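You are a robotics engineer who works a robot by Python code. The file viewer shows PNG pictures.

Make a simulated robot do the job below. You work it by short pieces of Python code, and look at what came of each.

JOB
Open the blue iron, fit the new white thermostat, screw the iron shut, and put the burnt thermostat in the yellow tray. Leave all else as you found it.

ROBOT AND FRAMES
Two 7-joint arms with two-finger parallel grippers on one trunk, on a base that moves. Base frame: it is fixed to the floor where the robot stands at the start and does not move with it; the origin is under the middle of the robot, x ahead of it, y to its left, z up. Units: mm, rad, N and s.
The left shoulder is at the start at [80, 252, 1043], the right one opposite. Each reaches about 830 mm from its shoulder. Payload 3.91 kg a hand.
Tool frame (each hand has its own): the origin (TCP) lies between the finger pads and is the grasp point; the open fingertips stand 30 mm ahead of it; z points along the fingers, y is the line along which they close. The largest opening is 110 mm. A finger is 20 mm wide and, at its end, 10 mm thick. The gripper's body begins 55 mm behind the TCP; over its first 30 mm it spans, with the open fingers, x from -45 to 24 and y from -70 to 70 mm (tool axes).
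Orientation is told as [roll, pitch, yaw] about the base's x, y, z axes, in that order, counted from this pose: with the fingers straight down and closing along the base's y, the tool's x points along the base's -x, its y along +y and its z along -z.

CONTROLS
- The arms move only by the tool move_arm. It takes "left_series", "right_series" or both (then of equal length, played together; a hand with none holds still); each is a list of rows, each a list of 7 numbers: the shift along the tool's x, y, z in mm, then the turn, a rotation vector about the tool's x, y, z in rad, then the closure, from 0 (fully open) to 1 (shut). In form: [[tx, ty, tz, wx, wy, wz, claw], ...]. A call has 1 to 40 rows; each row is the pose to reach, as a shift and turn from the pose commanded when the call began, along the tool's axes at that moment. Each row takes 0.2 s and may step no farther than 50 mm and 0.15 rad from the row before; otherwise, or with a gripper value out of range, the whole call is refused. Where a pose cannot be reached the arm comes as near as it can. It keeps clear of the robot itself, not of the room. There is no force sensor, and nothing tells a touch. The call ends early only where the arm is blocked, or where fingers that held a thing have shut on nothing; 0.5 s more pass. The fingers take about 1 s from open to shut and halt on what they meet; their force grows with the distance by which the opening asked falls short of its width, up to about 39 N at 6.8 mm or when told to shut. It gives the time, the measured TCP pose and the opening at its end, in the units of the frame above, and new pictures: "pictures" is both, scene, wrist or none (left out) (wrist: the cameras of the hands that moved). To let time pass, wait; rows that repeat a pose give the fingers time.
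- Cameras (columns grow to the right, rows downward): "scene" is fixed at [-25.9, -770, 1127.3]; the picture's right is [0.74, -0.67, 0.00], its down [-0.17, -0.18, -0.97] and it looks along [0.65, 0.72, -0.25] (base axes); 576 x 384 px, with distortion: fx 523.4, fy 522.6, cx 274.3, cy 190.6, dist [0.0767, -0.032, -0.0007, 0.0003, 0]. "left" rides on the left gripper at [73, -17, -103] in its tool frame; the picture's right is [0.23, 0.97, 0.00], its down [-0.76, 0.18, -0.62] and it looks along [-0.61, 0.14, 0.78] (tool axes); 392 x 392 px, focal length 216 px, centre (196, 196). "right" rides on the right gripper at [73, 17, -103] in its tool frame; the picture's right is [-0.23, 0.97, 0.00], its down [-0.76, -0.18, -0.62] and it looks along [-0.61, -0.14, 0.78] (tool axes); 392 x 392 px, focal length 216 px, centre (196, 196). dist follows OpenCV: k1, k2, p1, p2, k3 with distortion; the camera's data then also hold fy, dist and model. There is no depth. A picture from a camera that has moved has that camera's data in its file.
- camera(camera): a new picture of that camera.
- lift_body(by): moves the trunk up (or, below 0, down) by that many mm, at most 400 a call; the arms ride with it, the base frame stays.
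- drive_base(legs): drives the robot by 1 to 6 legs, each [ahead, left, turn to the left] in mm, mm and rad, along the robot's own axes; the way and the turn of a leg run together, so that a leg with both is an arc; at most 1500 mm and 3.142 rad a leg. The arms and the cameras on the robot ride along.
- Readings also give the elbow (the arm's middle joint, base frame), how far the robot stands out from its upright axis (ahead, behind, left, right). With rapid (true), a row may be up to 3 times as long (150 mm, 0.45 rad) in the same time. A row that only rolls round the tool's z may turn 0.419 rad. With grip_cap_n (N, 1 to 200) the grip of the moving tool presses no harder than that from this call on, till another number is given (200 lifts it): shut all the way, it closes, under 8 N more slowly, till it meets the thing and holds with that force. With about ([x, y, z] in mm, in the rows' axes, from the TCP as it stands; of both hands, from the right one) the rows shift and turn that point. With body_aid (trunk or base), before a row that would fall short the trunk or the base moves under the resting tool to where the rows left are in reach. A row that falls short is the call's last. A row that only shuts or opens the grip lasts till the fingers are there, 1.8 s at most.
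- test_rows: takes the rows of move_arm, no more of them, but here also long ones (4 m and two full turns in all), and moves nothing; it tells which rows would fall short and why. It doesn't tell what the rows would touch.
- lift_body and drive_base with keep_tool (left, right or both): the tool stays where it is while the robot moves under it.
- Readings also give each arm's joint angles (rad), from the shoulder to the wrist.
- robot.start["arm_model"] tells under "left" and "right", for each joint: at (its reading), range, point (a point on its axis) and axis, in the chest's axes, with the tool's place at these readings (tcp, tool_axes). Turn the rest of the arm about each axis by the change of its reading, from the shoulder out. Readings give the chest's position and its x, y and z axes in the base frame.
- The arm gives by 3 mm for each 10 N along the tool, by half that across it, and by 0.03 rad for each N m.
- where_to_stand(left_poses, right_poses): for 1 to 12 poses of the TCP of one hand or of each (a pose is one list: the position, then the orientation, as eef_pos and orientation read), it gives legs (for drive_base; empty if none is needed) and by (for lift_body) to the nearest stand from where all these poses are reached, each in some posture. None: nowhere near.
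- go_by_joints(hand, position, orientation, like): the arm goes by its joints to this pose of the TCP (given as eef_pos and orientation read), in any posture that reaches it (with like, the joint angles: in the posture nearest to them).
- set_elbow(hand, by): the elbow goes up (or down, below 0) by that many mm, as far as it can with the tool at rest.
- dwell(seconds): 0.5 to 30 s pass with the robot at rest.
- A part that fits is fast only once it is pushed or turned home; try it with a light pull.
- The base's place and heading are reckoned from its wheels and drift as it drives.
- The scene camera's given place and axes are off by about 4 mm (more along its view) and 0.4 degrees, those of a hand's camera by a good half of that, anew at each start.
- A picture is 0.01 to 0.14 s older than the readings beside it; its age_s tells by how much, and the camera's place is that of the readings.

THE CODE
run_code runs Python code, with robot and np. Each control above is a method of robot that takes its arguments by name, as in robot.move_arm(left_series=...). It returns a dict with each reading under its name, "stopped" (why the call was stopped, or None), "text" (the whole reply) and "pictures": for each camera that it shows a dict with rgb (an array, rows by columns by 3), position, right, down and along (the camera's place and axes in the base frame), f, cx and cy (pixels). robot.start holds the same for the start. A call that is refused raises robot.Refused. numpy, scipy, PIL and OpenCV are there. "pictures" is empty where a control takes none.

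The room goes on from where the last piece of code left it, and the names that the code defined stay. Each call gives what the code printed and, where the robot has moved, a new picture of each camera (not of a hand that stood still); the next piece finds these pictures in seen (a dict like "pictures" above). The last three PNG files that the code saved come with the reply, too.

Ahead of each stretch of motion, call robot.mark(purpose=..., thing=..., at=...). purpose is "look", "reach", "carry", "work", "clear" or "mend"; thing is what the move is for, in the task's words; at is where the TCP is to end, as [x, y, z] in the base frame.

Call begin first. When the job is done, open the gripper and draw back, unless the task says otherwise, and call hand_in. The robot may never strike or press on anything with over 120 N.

Request:
begin()

```text
The code runs in /workdir/runs/start0.
clock: 0.0
left_eef_pos: [489.8, -8.5, 1009.5]
left_orientation: [-0.001, -0.001, 0.002]
left_width: 110.3
left_joint angles: [2.19, 0.108, -1.138, 1.497, 1.578, -2.011, 1.398]
left_elbow: [414.5, 261.1, 1068.5]
right_eef_pos: [355.8, -462.9, 1069.5]
right_orientation: [-0.001, 0.0, -0.001]
right_width: 110.0
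right_joint angles: [0.86, 1.983, 0.113, 1.953, 2.103, -1.773, 0.403]
right_elbow: [70.8, -556.0, 1183.5]
trunk travel left (down, up): [-305.0, 209.0]
robot x, y, heading: [-3.3, -1.0, -0.002]
stands out: [537.0, 315.0, 331.0, 632.0]
chest position: [63.0, -0.1, 1053.2]
chest axes: [[0.8353, 0.0, -0.5497], [0.0, 1.0, 0.0], [0.5497, 0.0, 0.8353]]
at 0 s; pictures: scene, right, left
```

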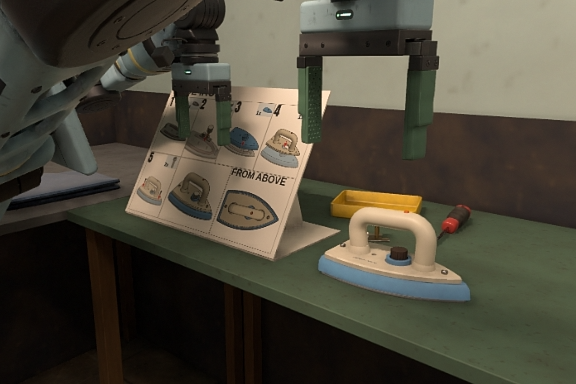

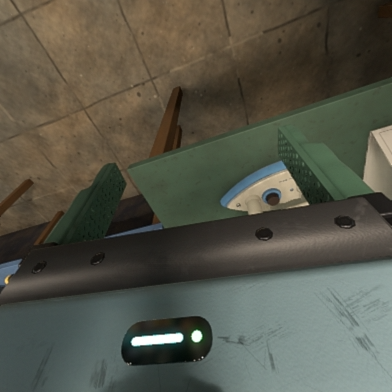

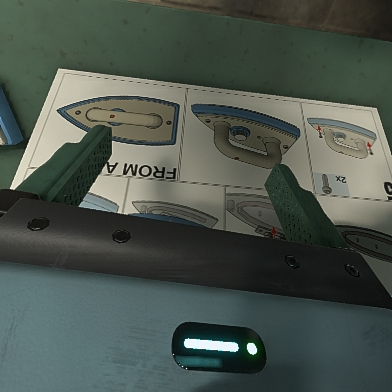

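```python
from PIL import Image
import cv2
print(robot.start.keys())
print(robot.start['text'])
def save(img,name,box=None,s=3):
    im=Image.fromarray(img)
    if box: im=im.crop(box)
    im=im.resize((int(im.width*s),int(im.height*s)),Image.LANCZOS); im.save(name)
P=robot.start['pictures']
for k in P: print(k,{a:b for a,b in P[k].items() if a!='rgb'})
save(P['scene']['rgb'],'a.png',(110,75,350,275),5)
save(P['scene']['rgb'],'b.png',(300,170,500,320),6)
save(P['left']['rgb'],'c.png',(0,50,392,280),3.5)
print(robot.start['arm_model'])
```

```text
dict_keys(['stopped', 'text', 'clock', 'left_eef_pos', 'left_orientation', 'left_width', 'left_joint angles', 'left_elbow', 'right_eef_pos', 'right_orientation', 'right_width', 'right_joint angles', 'right_elbow', 'trunk travel left (down, up)', 'robot x, y, heading', 'stands out', 'chest position', 'chest axes', 'pictures', 'arm_model'])
clock: 0.0
left_eef_pos: [489.8, -8.5, 1009.5]
left_orientation: [-0.001, -0.001, 0.002]
left_width: 110.3
left_joint angles: [2.19, 0.108, -1.138, 1.497, 1.578, -2.011, 1.398]
left_elbow: [414.5, 261.1, 1068.5]
right_eef_pos: [355.8, -462.9, 1069.5]
right_orientation: [-0.001, 0.0, -0.001]
right_width: 110.0
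right_joint angles: [0.86, 1.983, 0.113, 1.953, 2.103, -1.773, 0.403]
right_elbow: [70.8, -556.0, 1183.5]
trunk travel left (down, up): [-305.0, 209.0]
robot x, y, heading: [-3.3, -1.0, -0.002]
stands out: [537.0, 315.0, 331.0, 632.0]
chest position: [63.0, -0.1, 1053.2]
chest axes: [[0.8353, 0.0, -0.5497], [0.0, 1.0, 0.0], [0.5497, 0.0, 0.8353]]
scene {'position': array([ -25.9, -770. , 1127.3]), 'right': array([ 0.7435, -0.6687,  0.    ]), 'down': array([-0.1655, -0.1841, -0.9689]), 'along': array([ 0.6479,  0.7204, -0.2476]), 'f': 523.4, 'cx': 274.3, 'cy': 190.6, 'fy': 522.6, 'dist': array([ 0.0767, -0.032 , -0.0007,  0.0003,  0.    ]), 'model': 'radial', 'age_s': 0.046}
right {'position': array([ 281.9, -444.7, 1171.6]), 'right': array([ 2.286e-01,  9.735e-01, -4.000e-04]), 'down': array([ 0.7614, -0.1785,  0.6233]), 'along': array([ 0.6067, -0.1429, -0.7819]), 'f': 216.3, 'cx': 196.0, 'cy': 196.0, 'age_s': 0.025}
left {'position': array([ 416.6,  -24.6, 1111.2]), 'right': array([-0.2272,  0.9738, -0.0016]), 'down': array([0.7618, 0.1788, 0.6226]), 'along': array([ 0.6066,  0.1402, -0.7825]), 'f': 216.3, 'cx': 196.0, 'cy': 196.0, 'age_s': 0.018}
{'left': {'at': [2.19091, 0.10891, -1.13795, 1.49679, 1.57778, -2.0101, 1.39853], 'range': [[-1.15192, 2.96706], [-0.40143, 2.56563], [-2.56563, 2.56563], [0.03491, 2.51327], [-2.86234, 2.86234], [-2.00713, 2.00713], [-3.00197, 3.00197]], 'point': [[20.0, 182.0, 0.0], [20.0, 252.0, 0.0], [100.8, 262.9, 57.7], [284.3, 261.1, 204.2], [298.7, 178.7, 263.9], [277.2, -7.6, 355.9], [307.4, -7.6, 310.0]], 'axis': [[0.0, -1.0, 0.0], [-0.5812, 0.0, 0.8138], [-0.809, -0.1088, -0.5777], [0.5647, -0.417, -0.7122], [0.1032, 0.8919, -0.4404], [-0.8227, -0.1723, -0.5417], [-0.5498, -0.0008, 0.8353]], 'slides': [False, False, False, False, False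, False, False], 'tcp': [381.7, -7.5, 197.2], 'tool_axes': [[-0.8353, -0.0009, -0.5498], [-0.0012, 1.0, 0.0001], [0.5498, 0.0008, -0.8353]]}, 'right': {'at': [0.86045, 1.98339, 0.11327, 1.9525, 2.1026, -1.7736, 0.403], 'range': [[-1.15192, 2.96706], [-0.40143, 2.56563], [-2.56563, 2.56563], [0.03491, 2.51327], [-2.86234, 2.86234], [-2.00713, 2.00713], [-3.00197, 3.00197]], 'point': [[20.0, -182.0, 0.0], [20.0, -252.0, 0.0], [-10.3, -343.5, 26.1], [-64.1, -555.5, 111.6], [-3.1, -542.8, 193.4], [130.9, -462.8, 332.2], [161.2, -462.8, 286.3]], 'axis': [[0.0, -1.0, 0.0], [-0.652, 0.0, -0.7582], [-0.304, -0.9161, 0.2614], [-0.7638, 0.3984, 0.5079], [0.6417, 0.3833, 0.6644], [0.3269, -0.9202, 0.2151], [0.5504, 0.0003, -0.8349]], 'slides': [False, False, False, False, False, False, False], 'tcp': [235.5, -462.7, 173.5], 'tool_axes': [[-0.8349, 0.0009, -0.5504], [0.0006, 1.0, 0.0008], [0.5504, 0.0003, -0.8349]]}}
at 0 s; pictures: a.png, b.png, c.png
```

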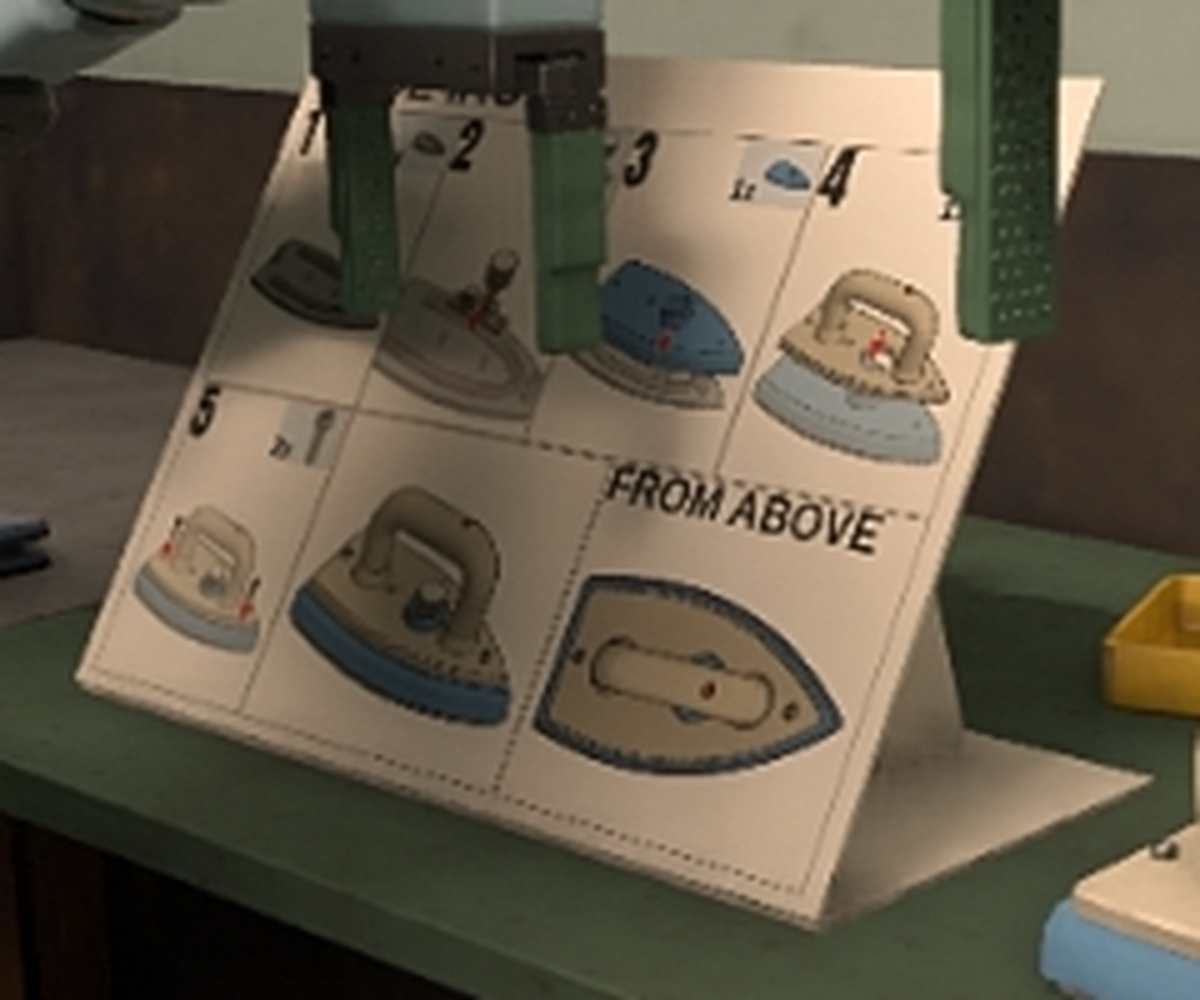

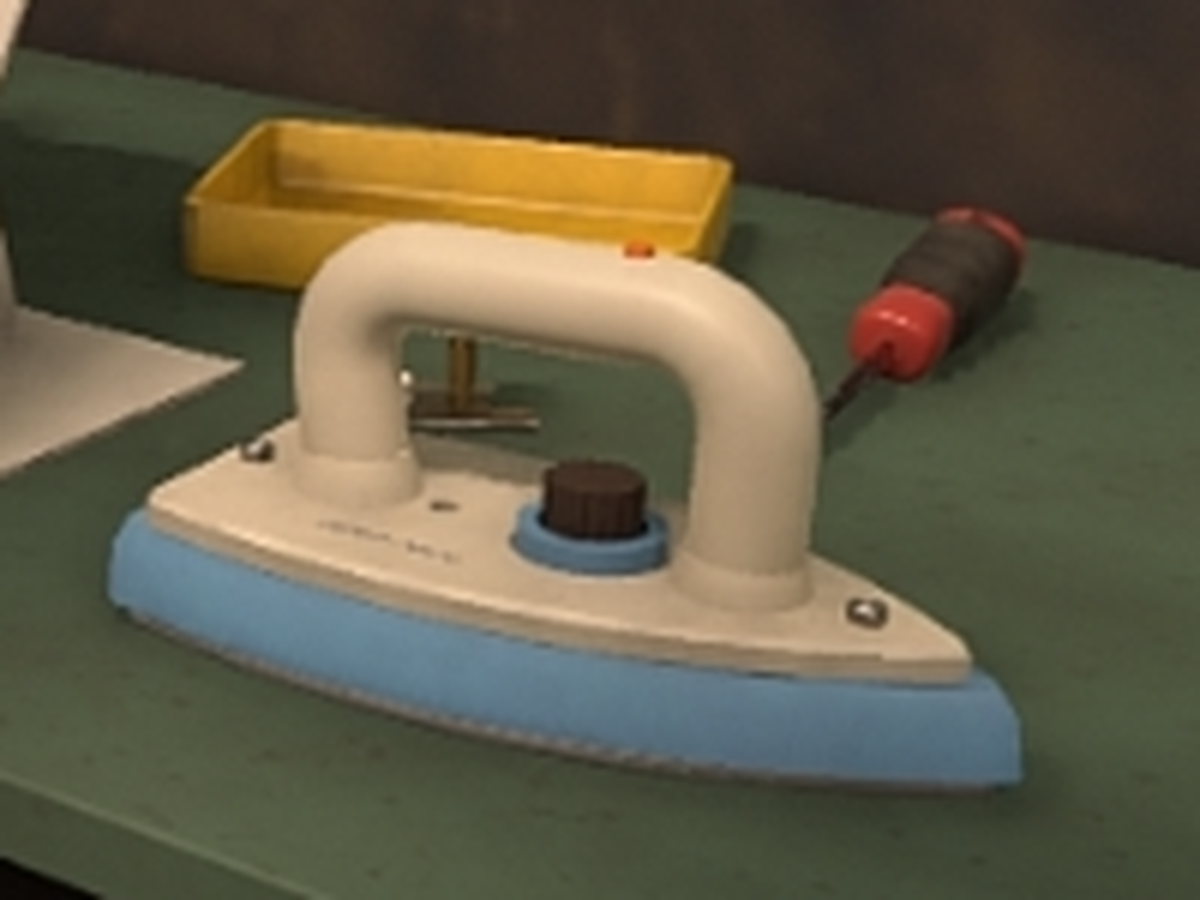

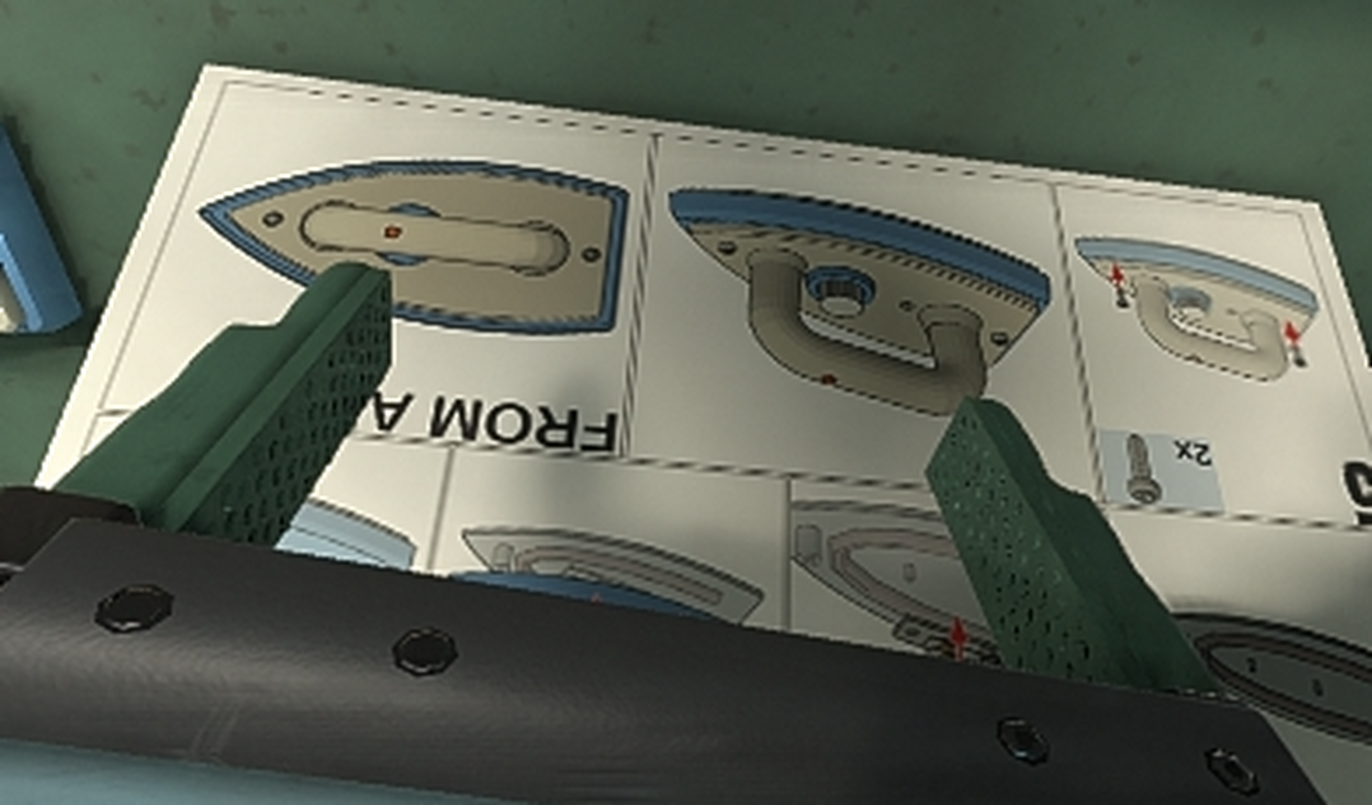

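```python
from scipy.spatial.transform import Rotation as Rot
from scipy.optimize import least_squares
np.set_printoptions(precision=3,suppress=True,linewidth=150)
def ray(c,u,v):
    if 'dist' in c:
        K=np.array([[c['f'],0,c['cx']],[0,c['fy'],c['cy']],[0,0,1]])
        p=cv2.undistortPoints(np.array([[[u,v]]],float),K,np.array(c['dist']))[0,0]
    else: p=np.array([(u-c['cx'])/c['f'],(v-c['cy'])/c['f']])
    d=p[0]*np.array(c['right'])+p[1]*np.array(c['down'])+np.array(c['along'])
    return np.array(c['position'],float),d/np.linalg.norm(d)
def proj(c,X):
    X=np.atleast_2d(np.array(X,float)); d=X-c['position']
    z=d@c['along']; x=d@c['right']/z; y=d@c['down']/z
    if 'dist' in c:
        k1,k2,p1,p2,k3=c['dist']; r=x*x+y*y; m=1+k1*r+k2*r*r+k3*r**3
        x,y=x*m+2*p1*x*y+p2*(r+2*x*x), y*m+p1*(r+2*y*y)+2*p2*x*y
    return np.squeeze(np.c_[c['f']*x+c['cx'],c.get('fy',c['f'])*y+c['cy']])
def onz(c,u,v,z):
    o,d=ray(c,u,v); return o+d*(z-o[2])/d[2]
def tri(*obs):
    A=np.zeros((3,3));b=np.zeros(3);R=[]
    for c,u,v in obs:
        o,d=ray(c,u,v);M=np.eye(3)-np.outer(d,d);A+=M;b+=M@o;R.append((o,M))
    X=np.linalg.solve(A,b); return X,np.array([np.linalg.norm(M@(X-o)) for o,M in R])
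def shot(cam,n=6):
    ims=[];
    for i in range(n):
        c=robot.camera(camera=cam)['pictures'][cam]; ims.append(c['rgb'].astype(float))
    c=dict(c); c['rgb']=np.clip(np.mean(ims,0)+.5,0,255).astype(np.uint8); return c
def zoom(c,name,box=None,s=None,grid=10,gamma=1.0,pts=None):
    img=c['rgb'] if isinstance(c,dict) else c
    if box is None: box=(0,0,img.shape[1],img.shape[0])
    x0,y0,x1,y1=[int(b) for b in box]
    x0=max(x0,0);y0=max(y0,0);x1=min(x1,img.shape[1]);y1=min(y1,img.shape[0])
    if s is None: s=max(1,int(1100/max(x1-x0,y1-y0)))
    a=img[y0:y1,x0:x1]
    a=(255*(a/255.)**gamma).astype(np.uint8)
    a=cv2.resize(a,None,fx=s,fy=s,interpolation=cv2.INTER_CUBIC)
    a=np.ascontiguousarray(a)
    if grid:
        while grid*s<55: grid*=2
        for x in range((x0//grid+1)*grid,x1,grid):
            X=int((x-x0+.5)*s); cv2.line(a,(X,0),(X,10),(255,255,0),1); cv2.putText(a,str(x),(X-14,24),0,.45,(255,255,0),1)
            for y in range((y0//grid+1)*grid,y1,grid):
                cv2.circle(a,(X,int((y-y0+.5)*s)),1,(0,255,255),-1)
        for y in range((y0//grid+1)*grid,y1,grid):
            Y=int((y-y0+.5)*s); cv2.line(a,(0,Y),(10,Y),(255,255,0),1); cv2.putText(a,str(y),(12,Y+4),0,.45,(255,255,0),1)
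    if pts is not None:
        for p in np.atleast_2d(pts):
            cv2.drawMarker(a,(int((p[0]-x0+.5)*s),int((p[1]-y0+.5)*s)),(255,0,255),cv2.MARKER_CROSS,9,1)
    Image.fromarray(a).save(name)
S0=shot('scene');R0=shot('right');L0=shot('left')
print(robot.camera(camera='scene')['text'])
zoom(S0,'a.png',(305,180,485,310))
zoom(R0,'b.png',(200,130,330,230))
zoom(S0,'c.png',(150,85,320,180),gamma=.7,grid=0)
```

```text
taken
at 0 s; pictures: a.png, b.png, c.png
```

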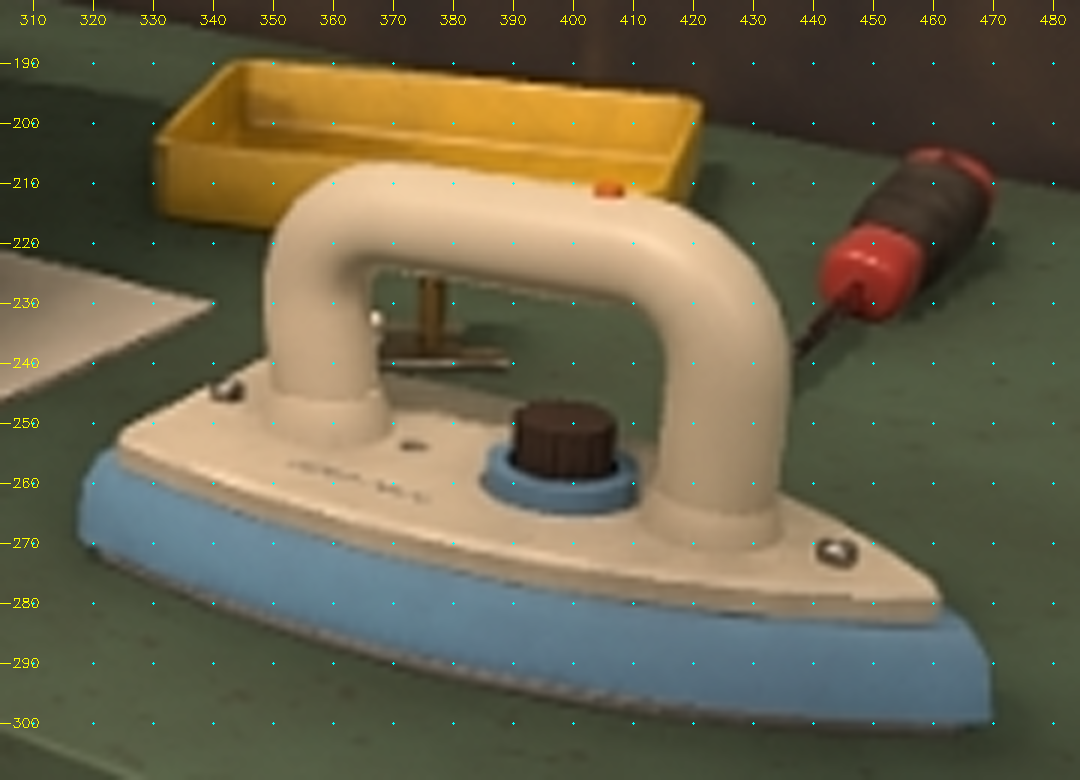

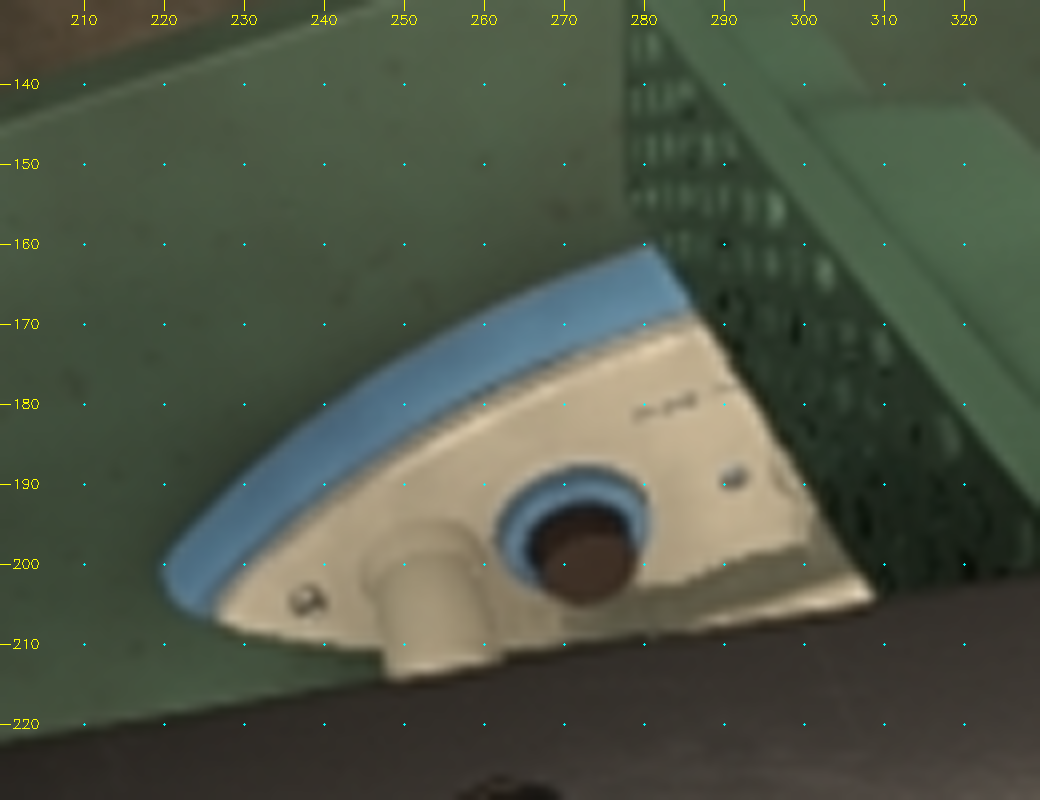

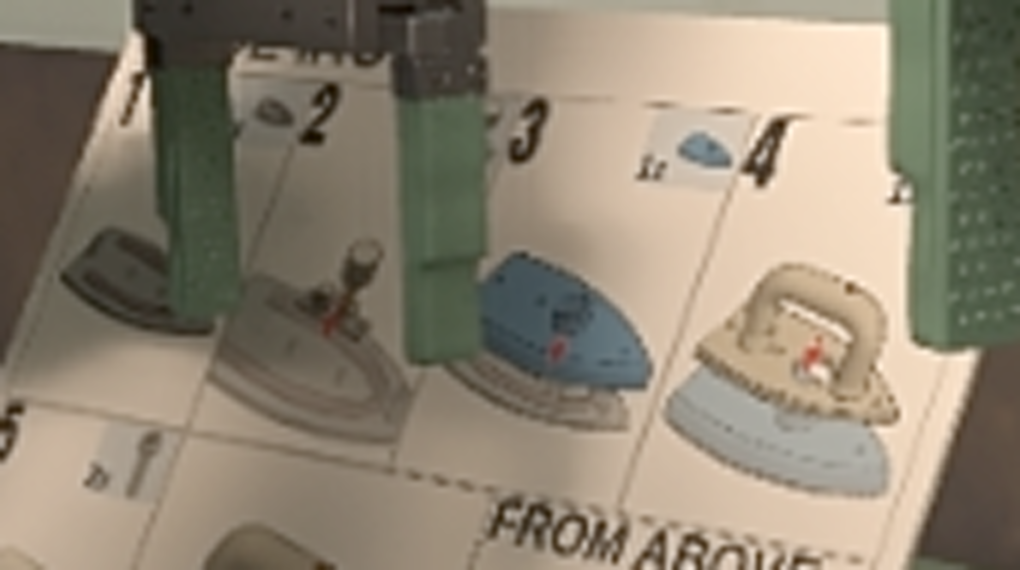

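```python
print('front screw',tri((S0,444,271),(R0,238,204.7)))
print('hole',tri((S0,373.3,253.7),(R0,291.3,189.2)))
print('knob top',tri((S0,398.5,249.3),(R0,273,200.3)))
print('plate tip',tri((S0,461,279),(R0,226,207.3)))
print('skirt tip bottom',tri((S0,469.5,300),(R0,219.5,201)))
print('card corner',tri((S0,273.5,260.5),(L0,58,68)))
print('card corner2',tri((S0,125,211.5),(L0,377,107.5)))
for z in (820,):
  for n,p in dict(th=(376,240),sd1=(437,240),sd2=(449,232),sd3=(464,217),tr1=(331,215),tr2=(416,224),cardfoot=(340,230),edge1=(70,214),edge2=(470,383),back1=(310,178),back2=(575,228)).items(): print(n,onz(S0,*p,z))
  print(onz(R0,127,166,z),onz(R0,391,82,z),onz(R0,165,225,z))
zoom(R0,'a.png',grid=20,gamma=.8)
zoom(S0,'b.png',grid=20,s=2,gamma=.7)
```

```text
front screw (array([ 579.104, -430.58 ,  846.422]), array([4.215, 4.215]))
hole (array([ 561.954, -328.288,  846.577]), array([3.19, 3.19]))
knob top (array([ 567.999, -366.279,  862.3  ]), array([3.528, 3.528]))
plate tip (array([ 583.199, -454.161,  842.092]), array([2.959, 2.959]))
skirt tip bottom (array([ 586.48 , -466.049,  815.454]), array([3.331, 3.331]))
card corner (array([ 498.434, -181.238,  808.172]), array([2.905, 2.905]))
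card corner2 (array([448.222, 228.299, 811.716]), array([1.823, 1.823]))
th [ 677.976 -249.907  820.   ]
sd1 [ 756.236 -319.02   820.   ]
sd2 [ 810.178 -310.035  820.   ]
sd3 [ 914.648 -281.13   820.   ]
tr1 [730.424 -98.881 820.   ]
tr2 [ 806.391 -244.579  820.   ]
cardfoot [ 672.607 -172.994  820.   ]
edge1 [347.705 256.203 820.   ]
edge2 [ 416.414 -560.325  820.   ]
back1 [936.852 160.787 820.   ]
back2 [1000.415 -447.348  820.   ]
[ 455.295 -618.305  820.   ] [ 412.154 -182.349  820.   ] [ 622.294 -598.957  820.   ]
at 0 s; pictures: a.png, b.png
```

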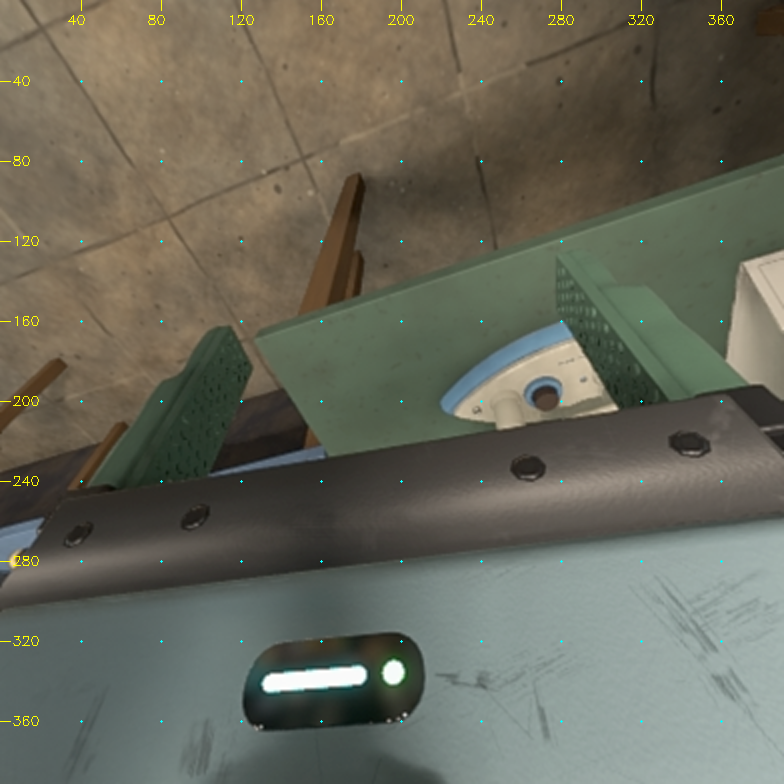

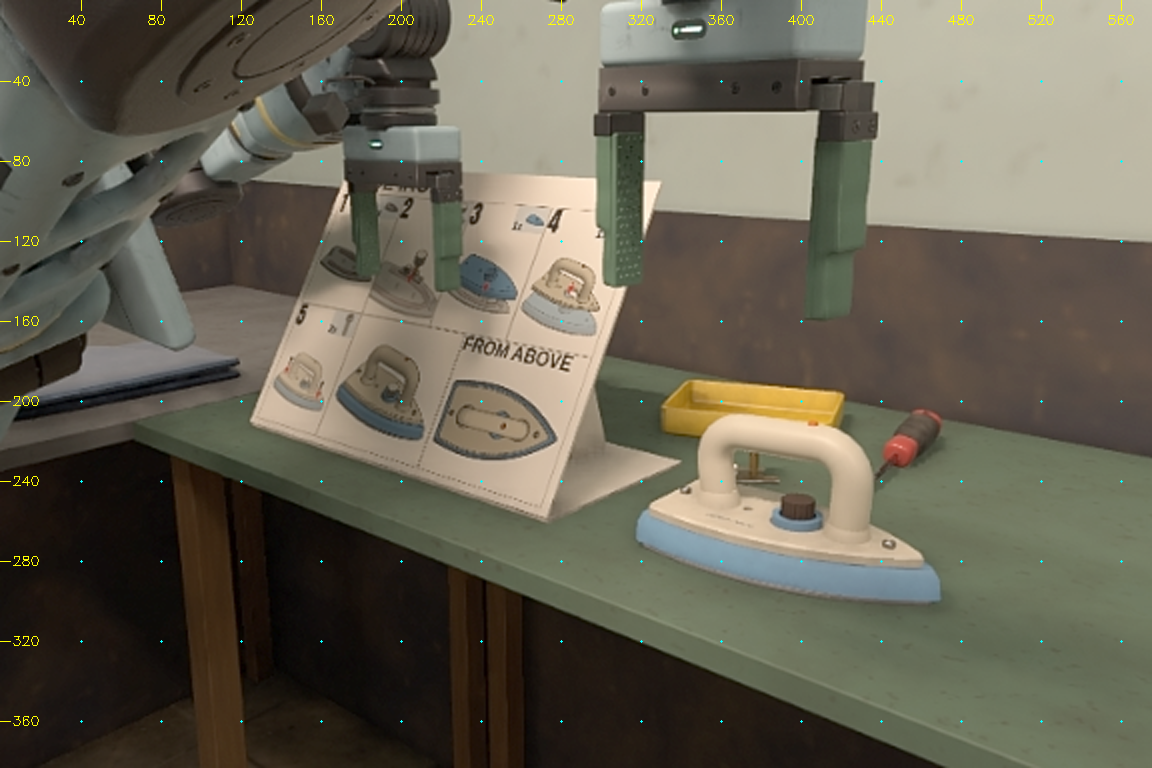

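```python
ZT=810
for n,p in dict(th=(376,240,ZT),sd1=(437,240,ZT+10),sd2=(448,227,ZT+14),sd3=(463,211,ZT+15),tr1=(331,215,ZT),tr2=(416,224,ZT),trA=(331,203,ZT+25),trB=(344,190,ZT+25),trC=(421,196,ZT+25),cardfoot=(340,230,ZT),c1=(273.5,260.5,ZT),c2=(125,211.5,ZT),rs=(342.3,244.5,846),fs=(444,271,846)).items(): print(n,onz(S0,*p))
a=onz(S0,273.5,260.5,ZT);b=onz(S0,340,230,ZT);n=np.cross(b-a,[0,0,1])
o,d=ray(S0,330.5,91);print('card top',o+d*((a-o)@n)/(d@n))
R00=np.diag([-1.,1,-1])
def ori2R(o): return Rot.from_euler('xyz',o).as_matrix()@R00
def R2ori(R): return Rot.from_matrix(R@R00.T).as_euler('xyz')
AM=robot.start['arm_model']
def fk(h,q,st):
    m=AM[h];R=np.eye(3);t=np.zeros(3);pts=[]
    for i in range(7):
        p=np.array(m['point'][i]);ax=np.array(m['axis'][i]);ax=ax/np.linalg.norm(ax)
        pts.append(R@p+t)
        Ri=Rot.from_rotvec(ax*(q[i]-m['at'][i])).as_matrix()
        t=R@(p-Ri@p)+t;R=R@Ri
    C=np.array(st['chest axes']).T;c=np.array(st['chest position'])
    return C@(R@np.array(m['tcp'])+t)+c, C@R@np.array(m['tool_axes']).T, np.array(pts)@C.T+c
for h in ('left','right'): print(fk(h,robot.start[h+'_joint angles'],robot.start))
r=robot.where_to_stand(left_poses=[[553,-275,1020,0,0,0],[580,-430,1020,0,0,0],[580,-430,1110,0,0,0]],right_poses=[[850,-290,835,0,0,.25],[820,-150,870,0,0,0],[570,-360,870,0,0,1.7],[720,-500,850,0,0,1.7]])
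print(r['text'])
```

```text
th [ 700.881 -232.983  810.   ]
sd1 [ 756.236 -319.02   820.   ]
sd2 [ 823.574 -299.905  824.   ]
sd3 [ 935.625 -266.986  825.   ]
tr1 [755.036 -77.041 810.   ]
tr2 [ 833.475 -227.482  810.   ]
trA [756.703 -74.654 835.   ]
trB [859.833 -20.945 835.   ]
trC [ 942.367 -166.13   835.   ]
cardfoot [ 695.337 -153.567  810.   ]
c1 [ 499.755 -183.605  810.   ]
c2 [451.352 230.893 810.   ]
rs [ 563.069 -272.145  846.   ]
fs [ 587.01  -430.283  846.   ]
card top [ 650.495 -160.454 1070.528]
(array([ 489.855,   -7.821, 1007.706]), array([[-1.   ,  0.001, -0.001],
       [ 0.001,  1.   ,  0.002],
       [ 0.001,  0.002, -1.   ]]), array([[  79.706,  181.9  , 1042.206],
       [  79.706,  251.9  , 1042.206],
       [ 178.929,  262.71 , 1045.897],
       [ 412.756,  260.696, 1067.184],
       [ 457.545,  178.242, 1109.091],
       [ 490.028,   -8.102, 1197.711],
       [ 489.958,   -8.05 , 1142.77 ]]))
(array([ 355.119, -462.597, 1068.32 ]), array([[-1.   ,  0.   ,  0.   ],
       [ 0.   ,  1.   ,  0.001],
       [-0.   ,  0.001, -1.   ]]), array([[  79.706, -182.1  , 1042.206],
       [  79.706, -252.1  , 1042.206],
       [  68.771, -343.616, 1080.634],
       [  70.902, -555.656, 1181.539],
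       [ 166.846, -542.923, 1216.251],
       [ 355.079, -462.853, 1258.38 ],
       [ 355.13 , -462.808, 1203.384]]))
legs: None
by: None
at 0 s; pictures: scene
```

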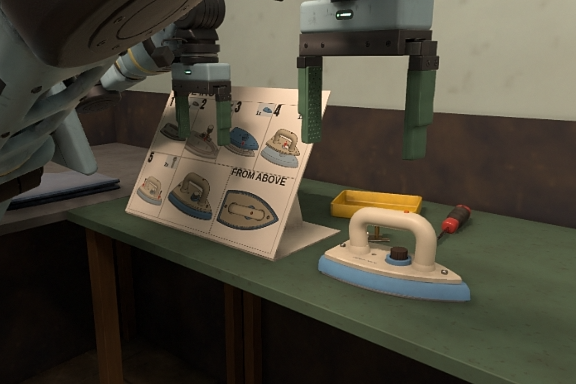

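```python
def wts(**k):
    r=robot.where_to_stand(**k); print(k,'->',r['legs'],r['by'])
Lp=[[563,-272,1020,0,0,0],[585,-430,1020,0,0,0],[585,-430,1110,0,0,0]]
wts(left_poses=Lp)
wts(left_poses=Lp[:2])
wts(right_poses=Lp)
for p in [[850,-290,835,0,0,.25],[820,-150,870,0,0,0],[570,-360,870,0,0,1.7],[720,-500,850,0,0,1.7],[850,-290,835,0,-.5,.25],[700,-233,860,0,0,0]]:
    wts(right_poses=[p]); wts(left_poses=[p])
p,R,pts=fk('right',[0,0,0,0,0,0,0],robot.start);print(p,R,pts)
```

```text
{'left_poses': [[563, -272, 1020, 0, 0, 0], [585, -430, 1020, 0, 0, 0], [585, -430, 1110, 0, 0, 0]]} -> [[225.0, -300.0, 0.0]] 100.0
{'left_poses': [[563, -272, 1020, 0, 0, 0], [585, -430, 1020, 0, 0, 0]]} -> [[225.0, -300.0, 0.0]] 0.0
{'right_poses': [[563, -272, 1020, 0, 0, 0], [585, -430, 1020, 0, 0, 0], [585, -430, 1110, 0, 0, 0]]} -> [[75.0, -75.0, 0.0]] 0.0
{'right_poses': [[850, -290, 835, 0, 0, 0.25]]} -> [[300.0, 0.0, 0.0]] 0.0
{'left_poses': [[850, -290, 835, 0, 0, 0.25]]} -> [[300.0, -225.0, 0.0], [0.0, 0.0, -0.262]] 0.0
{'right_poses': [[820, -150, 870, 0, 0, 0]]} -> [[300.0, 0.0, 0.0]] 0.0
{'left_poses': [[820, -150, 870, 0, 0, 0]]} -> [[300.0, -150.0, 0.0]] 0.0
{'right_poses': [[570, -360, 870, 0, 0, 1.7]]} -> [] 0.0
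{'left_poses': [[570, -360, 870, 0, 0, 1.7]]} -> [[150.0, -225.0, 0.0]] 0.0
{'right_poses': [[720, -500, 850, 0, 0, 1.7]]} -> [[150.0, -150.0, 0.0]] 0.0
{'left_poses': [[720, -500, 850, 0, 0, 1.7]]} -> [[225.0, -450.0, 0.0]] 0.0
{'right_poses': [[850, -290, 835, 0, -0.5, 0.25]]} -> [[225.0, 0.0, 0.0]] 0.0
{'left_poses': [[850, -290, 835, 0, -0.5, 0.25]]} -> [[300.0, -225.0, 0.0]] 0.0
{'right_poses': [[700, -233, 860, 0, 0, 0]]} -> [[150.0, 0.0, 0.0]] 0.0
{'left_poses': [[700, -233, 860, 0, 0, 0]]} -> [[225.0, -150.0, 0.0]] 0.0
[-376.493 -252.132  348.801] [[-0.835 -0.    -0.55 ]
 [-0.     1.    -0.   ]
 [ 0.55   0.    -0.835]] [[  79.706 -182.1   1042.206]
 [  79.706 -252.1   1042.206]
 [  24.852 -252.045  958.77 ]
 [ -78.145 -252.088  747.738]
 [-157.263 -252.102  682.066]
 [-272.012 -252.149  507.568]
 [-302.217 -252.181  461.609]]
at 0 s; pictures: scene
```

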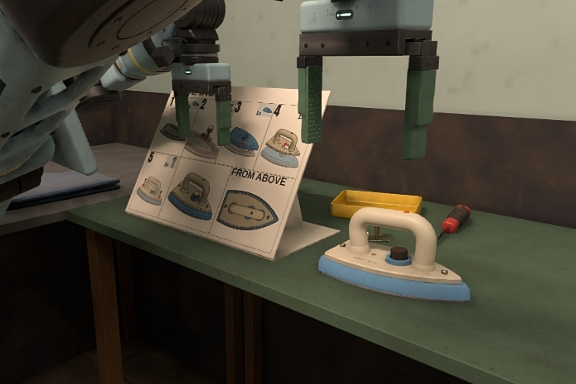

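```python
print('legs',onz(R0,177,88,0),onz(R0,178,126,0),onz(R0,127,166,ZT),onz(R0,391,82,ZT),onz(R0,385,10,0))
robot.mark(purpose='reach',thing='screwdriver',at=[356,-463,1170])
st=robot.lift_body(by=100); print(st['text'])
```

```text
legs [ 503.177 -593.992    0.   ] [ 688.404 -642.605    0.   ] [ 460.227 -623.243  810.   ] [ 415.859 -174.888  810.   ] [416.732 320.727   0.   ]
clock: 1.8
left_eef_pos: [491.5, -9.3, 1108.6]
left_orientation: [0.001, 0.006, 0.0]
left_width: 110.3
left_joint angles: [2.072, 0.091, -1.136, 1.417, 1.55, -2.011, 1.332]
left_elbow: [396.3, 258.0, 1168.7]
right_eef_pos: [355.6, -462.7, 1167.6]
right_orientation: [-0.001, 0.002, 0.001]
right_width: 110.0
right_joint angles: [0.614, 1.991, 0.208, 1.902, 2.096, -1.759, 0.394]
right_elbow: [69.8, -552.9, 1285.3]
trunk travel left (down, up): [-405.0, 109.0]
robot x, y, heading: [-3.2, -1.0, -0.002]
stands out: [537.0, 289.0, 327.0, 630.0]
chest position: [44.3, -0.2, 1150.5]
chest axes: [[0.8963, 0.0001, -0.4435], [0.0, 1.0, 0.0001], [0.4435, -0.0001, 0.8963]]
at 2 s; pictures: scene, right, left
```

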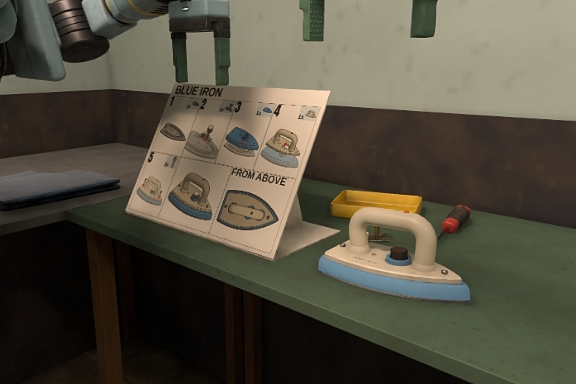

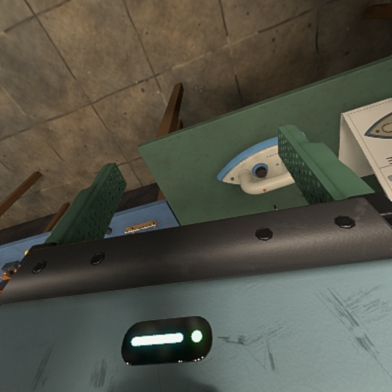

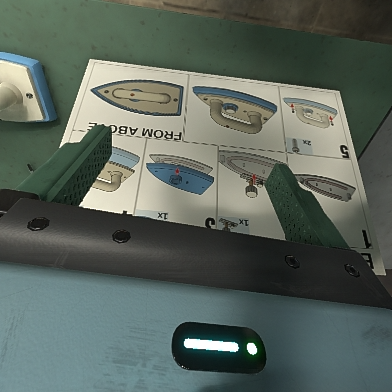

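```python
S1=shot('scene');L1=shot('left');R1=shot('right')
zoom(S1,'a.png',(120,78,340,265),gamma=.8,grid=0)
zoom(np.ascontiguousarray(L1['rgb'][::-1,::-1]),'b.png',(0,130,330,340),s=4,grid=0)
zoom(L1,'c.png',(0,40,100,140))
def ik(h,p,R,st,q0=None,off=np.zeros(3),w=0.02,elb=None):
    rg=np.array(AM[h]['range']);mid=rg.mean(1);half=(rg[:,1]-rg[:,0])/2
    if q0 is None:q0=np.array(st[h+'_joint angles'])
    def f(q):
        a,B,pts=fk(h,q,st)
        return np.r_[(a+off-p)/10,Rot.from_matrix(B@R.T).as_rotvec()*20,w*((q-mid)/half)**3]
    s=least_squares(f,np.clip(q0,rg[:,0]+.01,rg[:,1]-.01),bounds=(rg[:,0],rg[:,1]))
    a,B,pts=fk(h,s.x,st)
    return s.x,np.linalg.norm(s.fun[:6]),pts[3]+off,np.minimum(s.x-rg[:,0],rg[:,1]-s.x).min()
for off in ([230,-230,0],[260,-230,0]):
    off=np.array(off,float);print(off)
    for h,ps in (('left',Lp),('right',[[850,-290,842,0,0,.28],[850,-290,842,0,-.3,.28],[830,-150,880,0,0,0.5],[830,-150,880,0,-.4,0.5],[570,-360,870,0,0,1.7],[570,-360,870,0,0,.15],[570,-360,870,0,0,-1.42],[720,-500,850,0,0,1.7],[700,-233,870,0,0,.9]])):
        for p in ps:
            q,e,el,m=ik(h,np.array(p[:3]),ori2R(p[3:]),st,off=off);print(h,p,q,round(e,2),el.round(),round(m,2))
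```

```text
[ 230. -230.    0.]
left [563, -272, 1020, 0, 0, 0] [ 2.294  0.12  -1.585  1.966  1.82  -1.487  1.834] 0.0 [ 615.   32. 1228.] 0.52
left [585, -430, 1020, 0, 0, 0] [ 2.263 -0.353 -1.574  1.32   1.803 -1.544  1.669] 0.0 [ 586. -121. 1211.] 0.05
left [585, -430, 1110, 0, 0, 0] [ 2.454 -0.361 -1.492  1.207  1.968 -1.639  1.597] 0.0 [ 565. -124. 1268.] 0.04
right [850, -290, 842, 0, 0, 0.28] [-1.152  2.566  1.334  1.592  1.492 -0.992  0.761] 10.39 [ 587. -639. 1123.] 0.0
right [850, -290, 842, 0, -0.3, 0.28] [-1.152  2.566  1.29   1.66   1.229 -0.858  0.932] 7.68 [ 586. -639. 1121.] 0.0
right [830, -150, 880, 0, 0, 0.5] [-1.152  2.566  1.409  1.775  1.434 -0.869  0.737] 18.22 [ 587. -639. 1125.] 0.0
right [830, -150, 880, 0, -0.4, 0.5] [-1.152  2.566  1.353  1.83   1.103 -0.703  0.919] 14.82 [ 587. -639. 1123.] 0.0
right [570, -360, 870, 0, 0, 1.7] [-0.92   2.561  1.071  2.31   1.421 -1.173  0.019] 0.0 [ 582. -643. 1183.] 0.0
right [570, -360, 870, 0, 0, 0.15] [-0.921  2.56   1.071  2.31   1.42  -1.174  1.569] 0.0 [ 582. -643. 1183.] 0.01
right [570, -360, 870, 0, 0, -1.42] [-1.152  2.462  1.322  2.284  1.396 -1.367  3.002] 1.23 [ 569. -669. 1123.] 0.0
right [720, -500, 850, 0, 0, 1.7] [-0.822  2.369  0.857  1.823  1.663 -1.032 -0.75 ] 0.0 [ 541. -698. 1195.] 0.2
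right [700, -233, 870, 0, 0, 0.9] [-1.152  2.566  1.382  1.96   1.427 -1.109  0.507] 8.73 [ 587. -639. 1124.] 0.0
[ 260. -230.    0.]
left [563, -272, 1020, 0, 0, 0] [ 2.307  0.1   -1.57   2.043  1.829 -1.472  1.93 ] 0.0 [ 644.   25. 1233.] 0.47
left [585, -430, 1020, 0, 0, 0] [ 2.28  -0.358 -1.567  1.407  1.816 -1.527  1.76 ] 0.0 [ 614. -123. 1216.] 0.04
left [585, -430, 1110, 0, 0, 0] [ 2.474 -0.357 -1.475  1.3    1.987 -1.618  1.687] 0.0 [ 593. -123. 1273.] 0.04
right [850, -290, 842, 0, 0, 0.28] [-1.152  2.566  1.331  1.647  1.482 -1.028  0.815] 9.08 [ 617. -639. 1123.] 0.0
right [850, -290, 842, 0, -0.3, 0.28] [-1.152  2.566  1.287  1.725  1.202 -0.905  0.999] 6.48 [ 616. -639. 1121.] 0.0
right [830, -150, 880, 0, 0, 0.5] [-1.152  2.566  1.408  1.825  1.429 -0.894  0.785] 17.21 [ 617. -639. 1125.] 0.0
right [830, -150, 880, 0, -0.4, 0.5] [-1.152  2.566  1.35   1.887  1.079 -0.736  0.974] 13.9 [ 617. -639. 1123.] 0.0
right [570, -360, 870, 0, 0, 1.7] [-0.935  2.566  1.072  2.402  1.369 -1.192  0.128] 0.0 [ 614. -641. 1179.] 0.0
right [570, -360, 870, 0, 0, 0.15] [-0.934  2.566  1.071  2.403  1.369 -1.192  1.678] 0.0 [ 614. -641. 1179.] 0.0
right [570, -360, 870, 0, 0, -1.42] [-1.152  2.434  1.306  2.354  1.403 -1.347  3.002] 2.47 [ 593. -676. 1123.] 0.0
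right [720, -500, 850, 0, 0, 1.7] [-0.78   2.329  0.81   1.944  1.61  -1.013 -0.668] 0.0 [ 560. -709. 1202.] 0.24
right [700, -233, 870, 0, 0, 0.9] [-1.152  2.566  1.375  2.028  1.414 -1.127  0.576] 8.2 [ 617. -639. 1124.] 0.0
at 2 s; pictures: a.png, b.png, c.png
```

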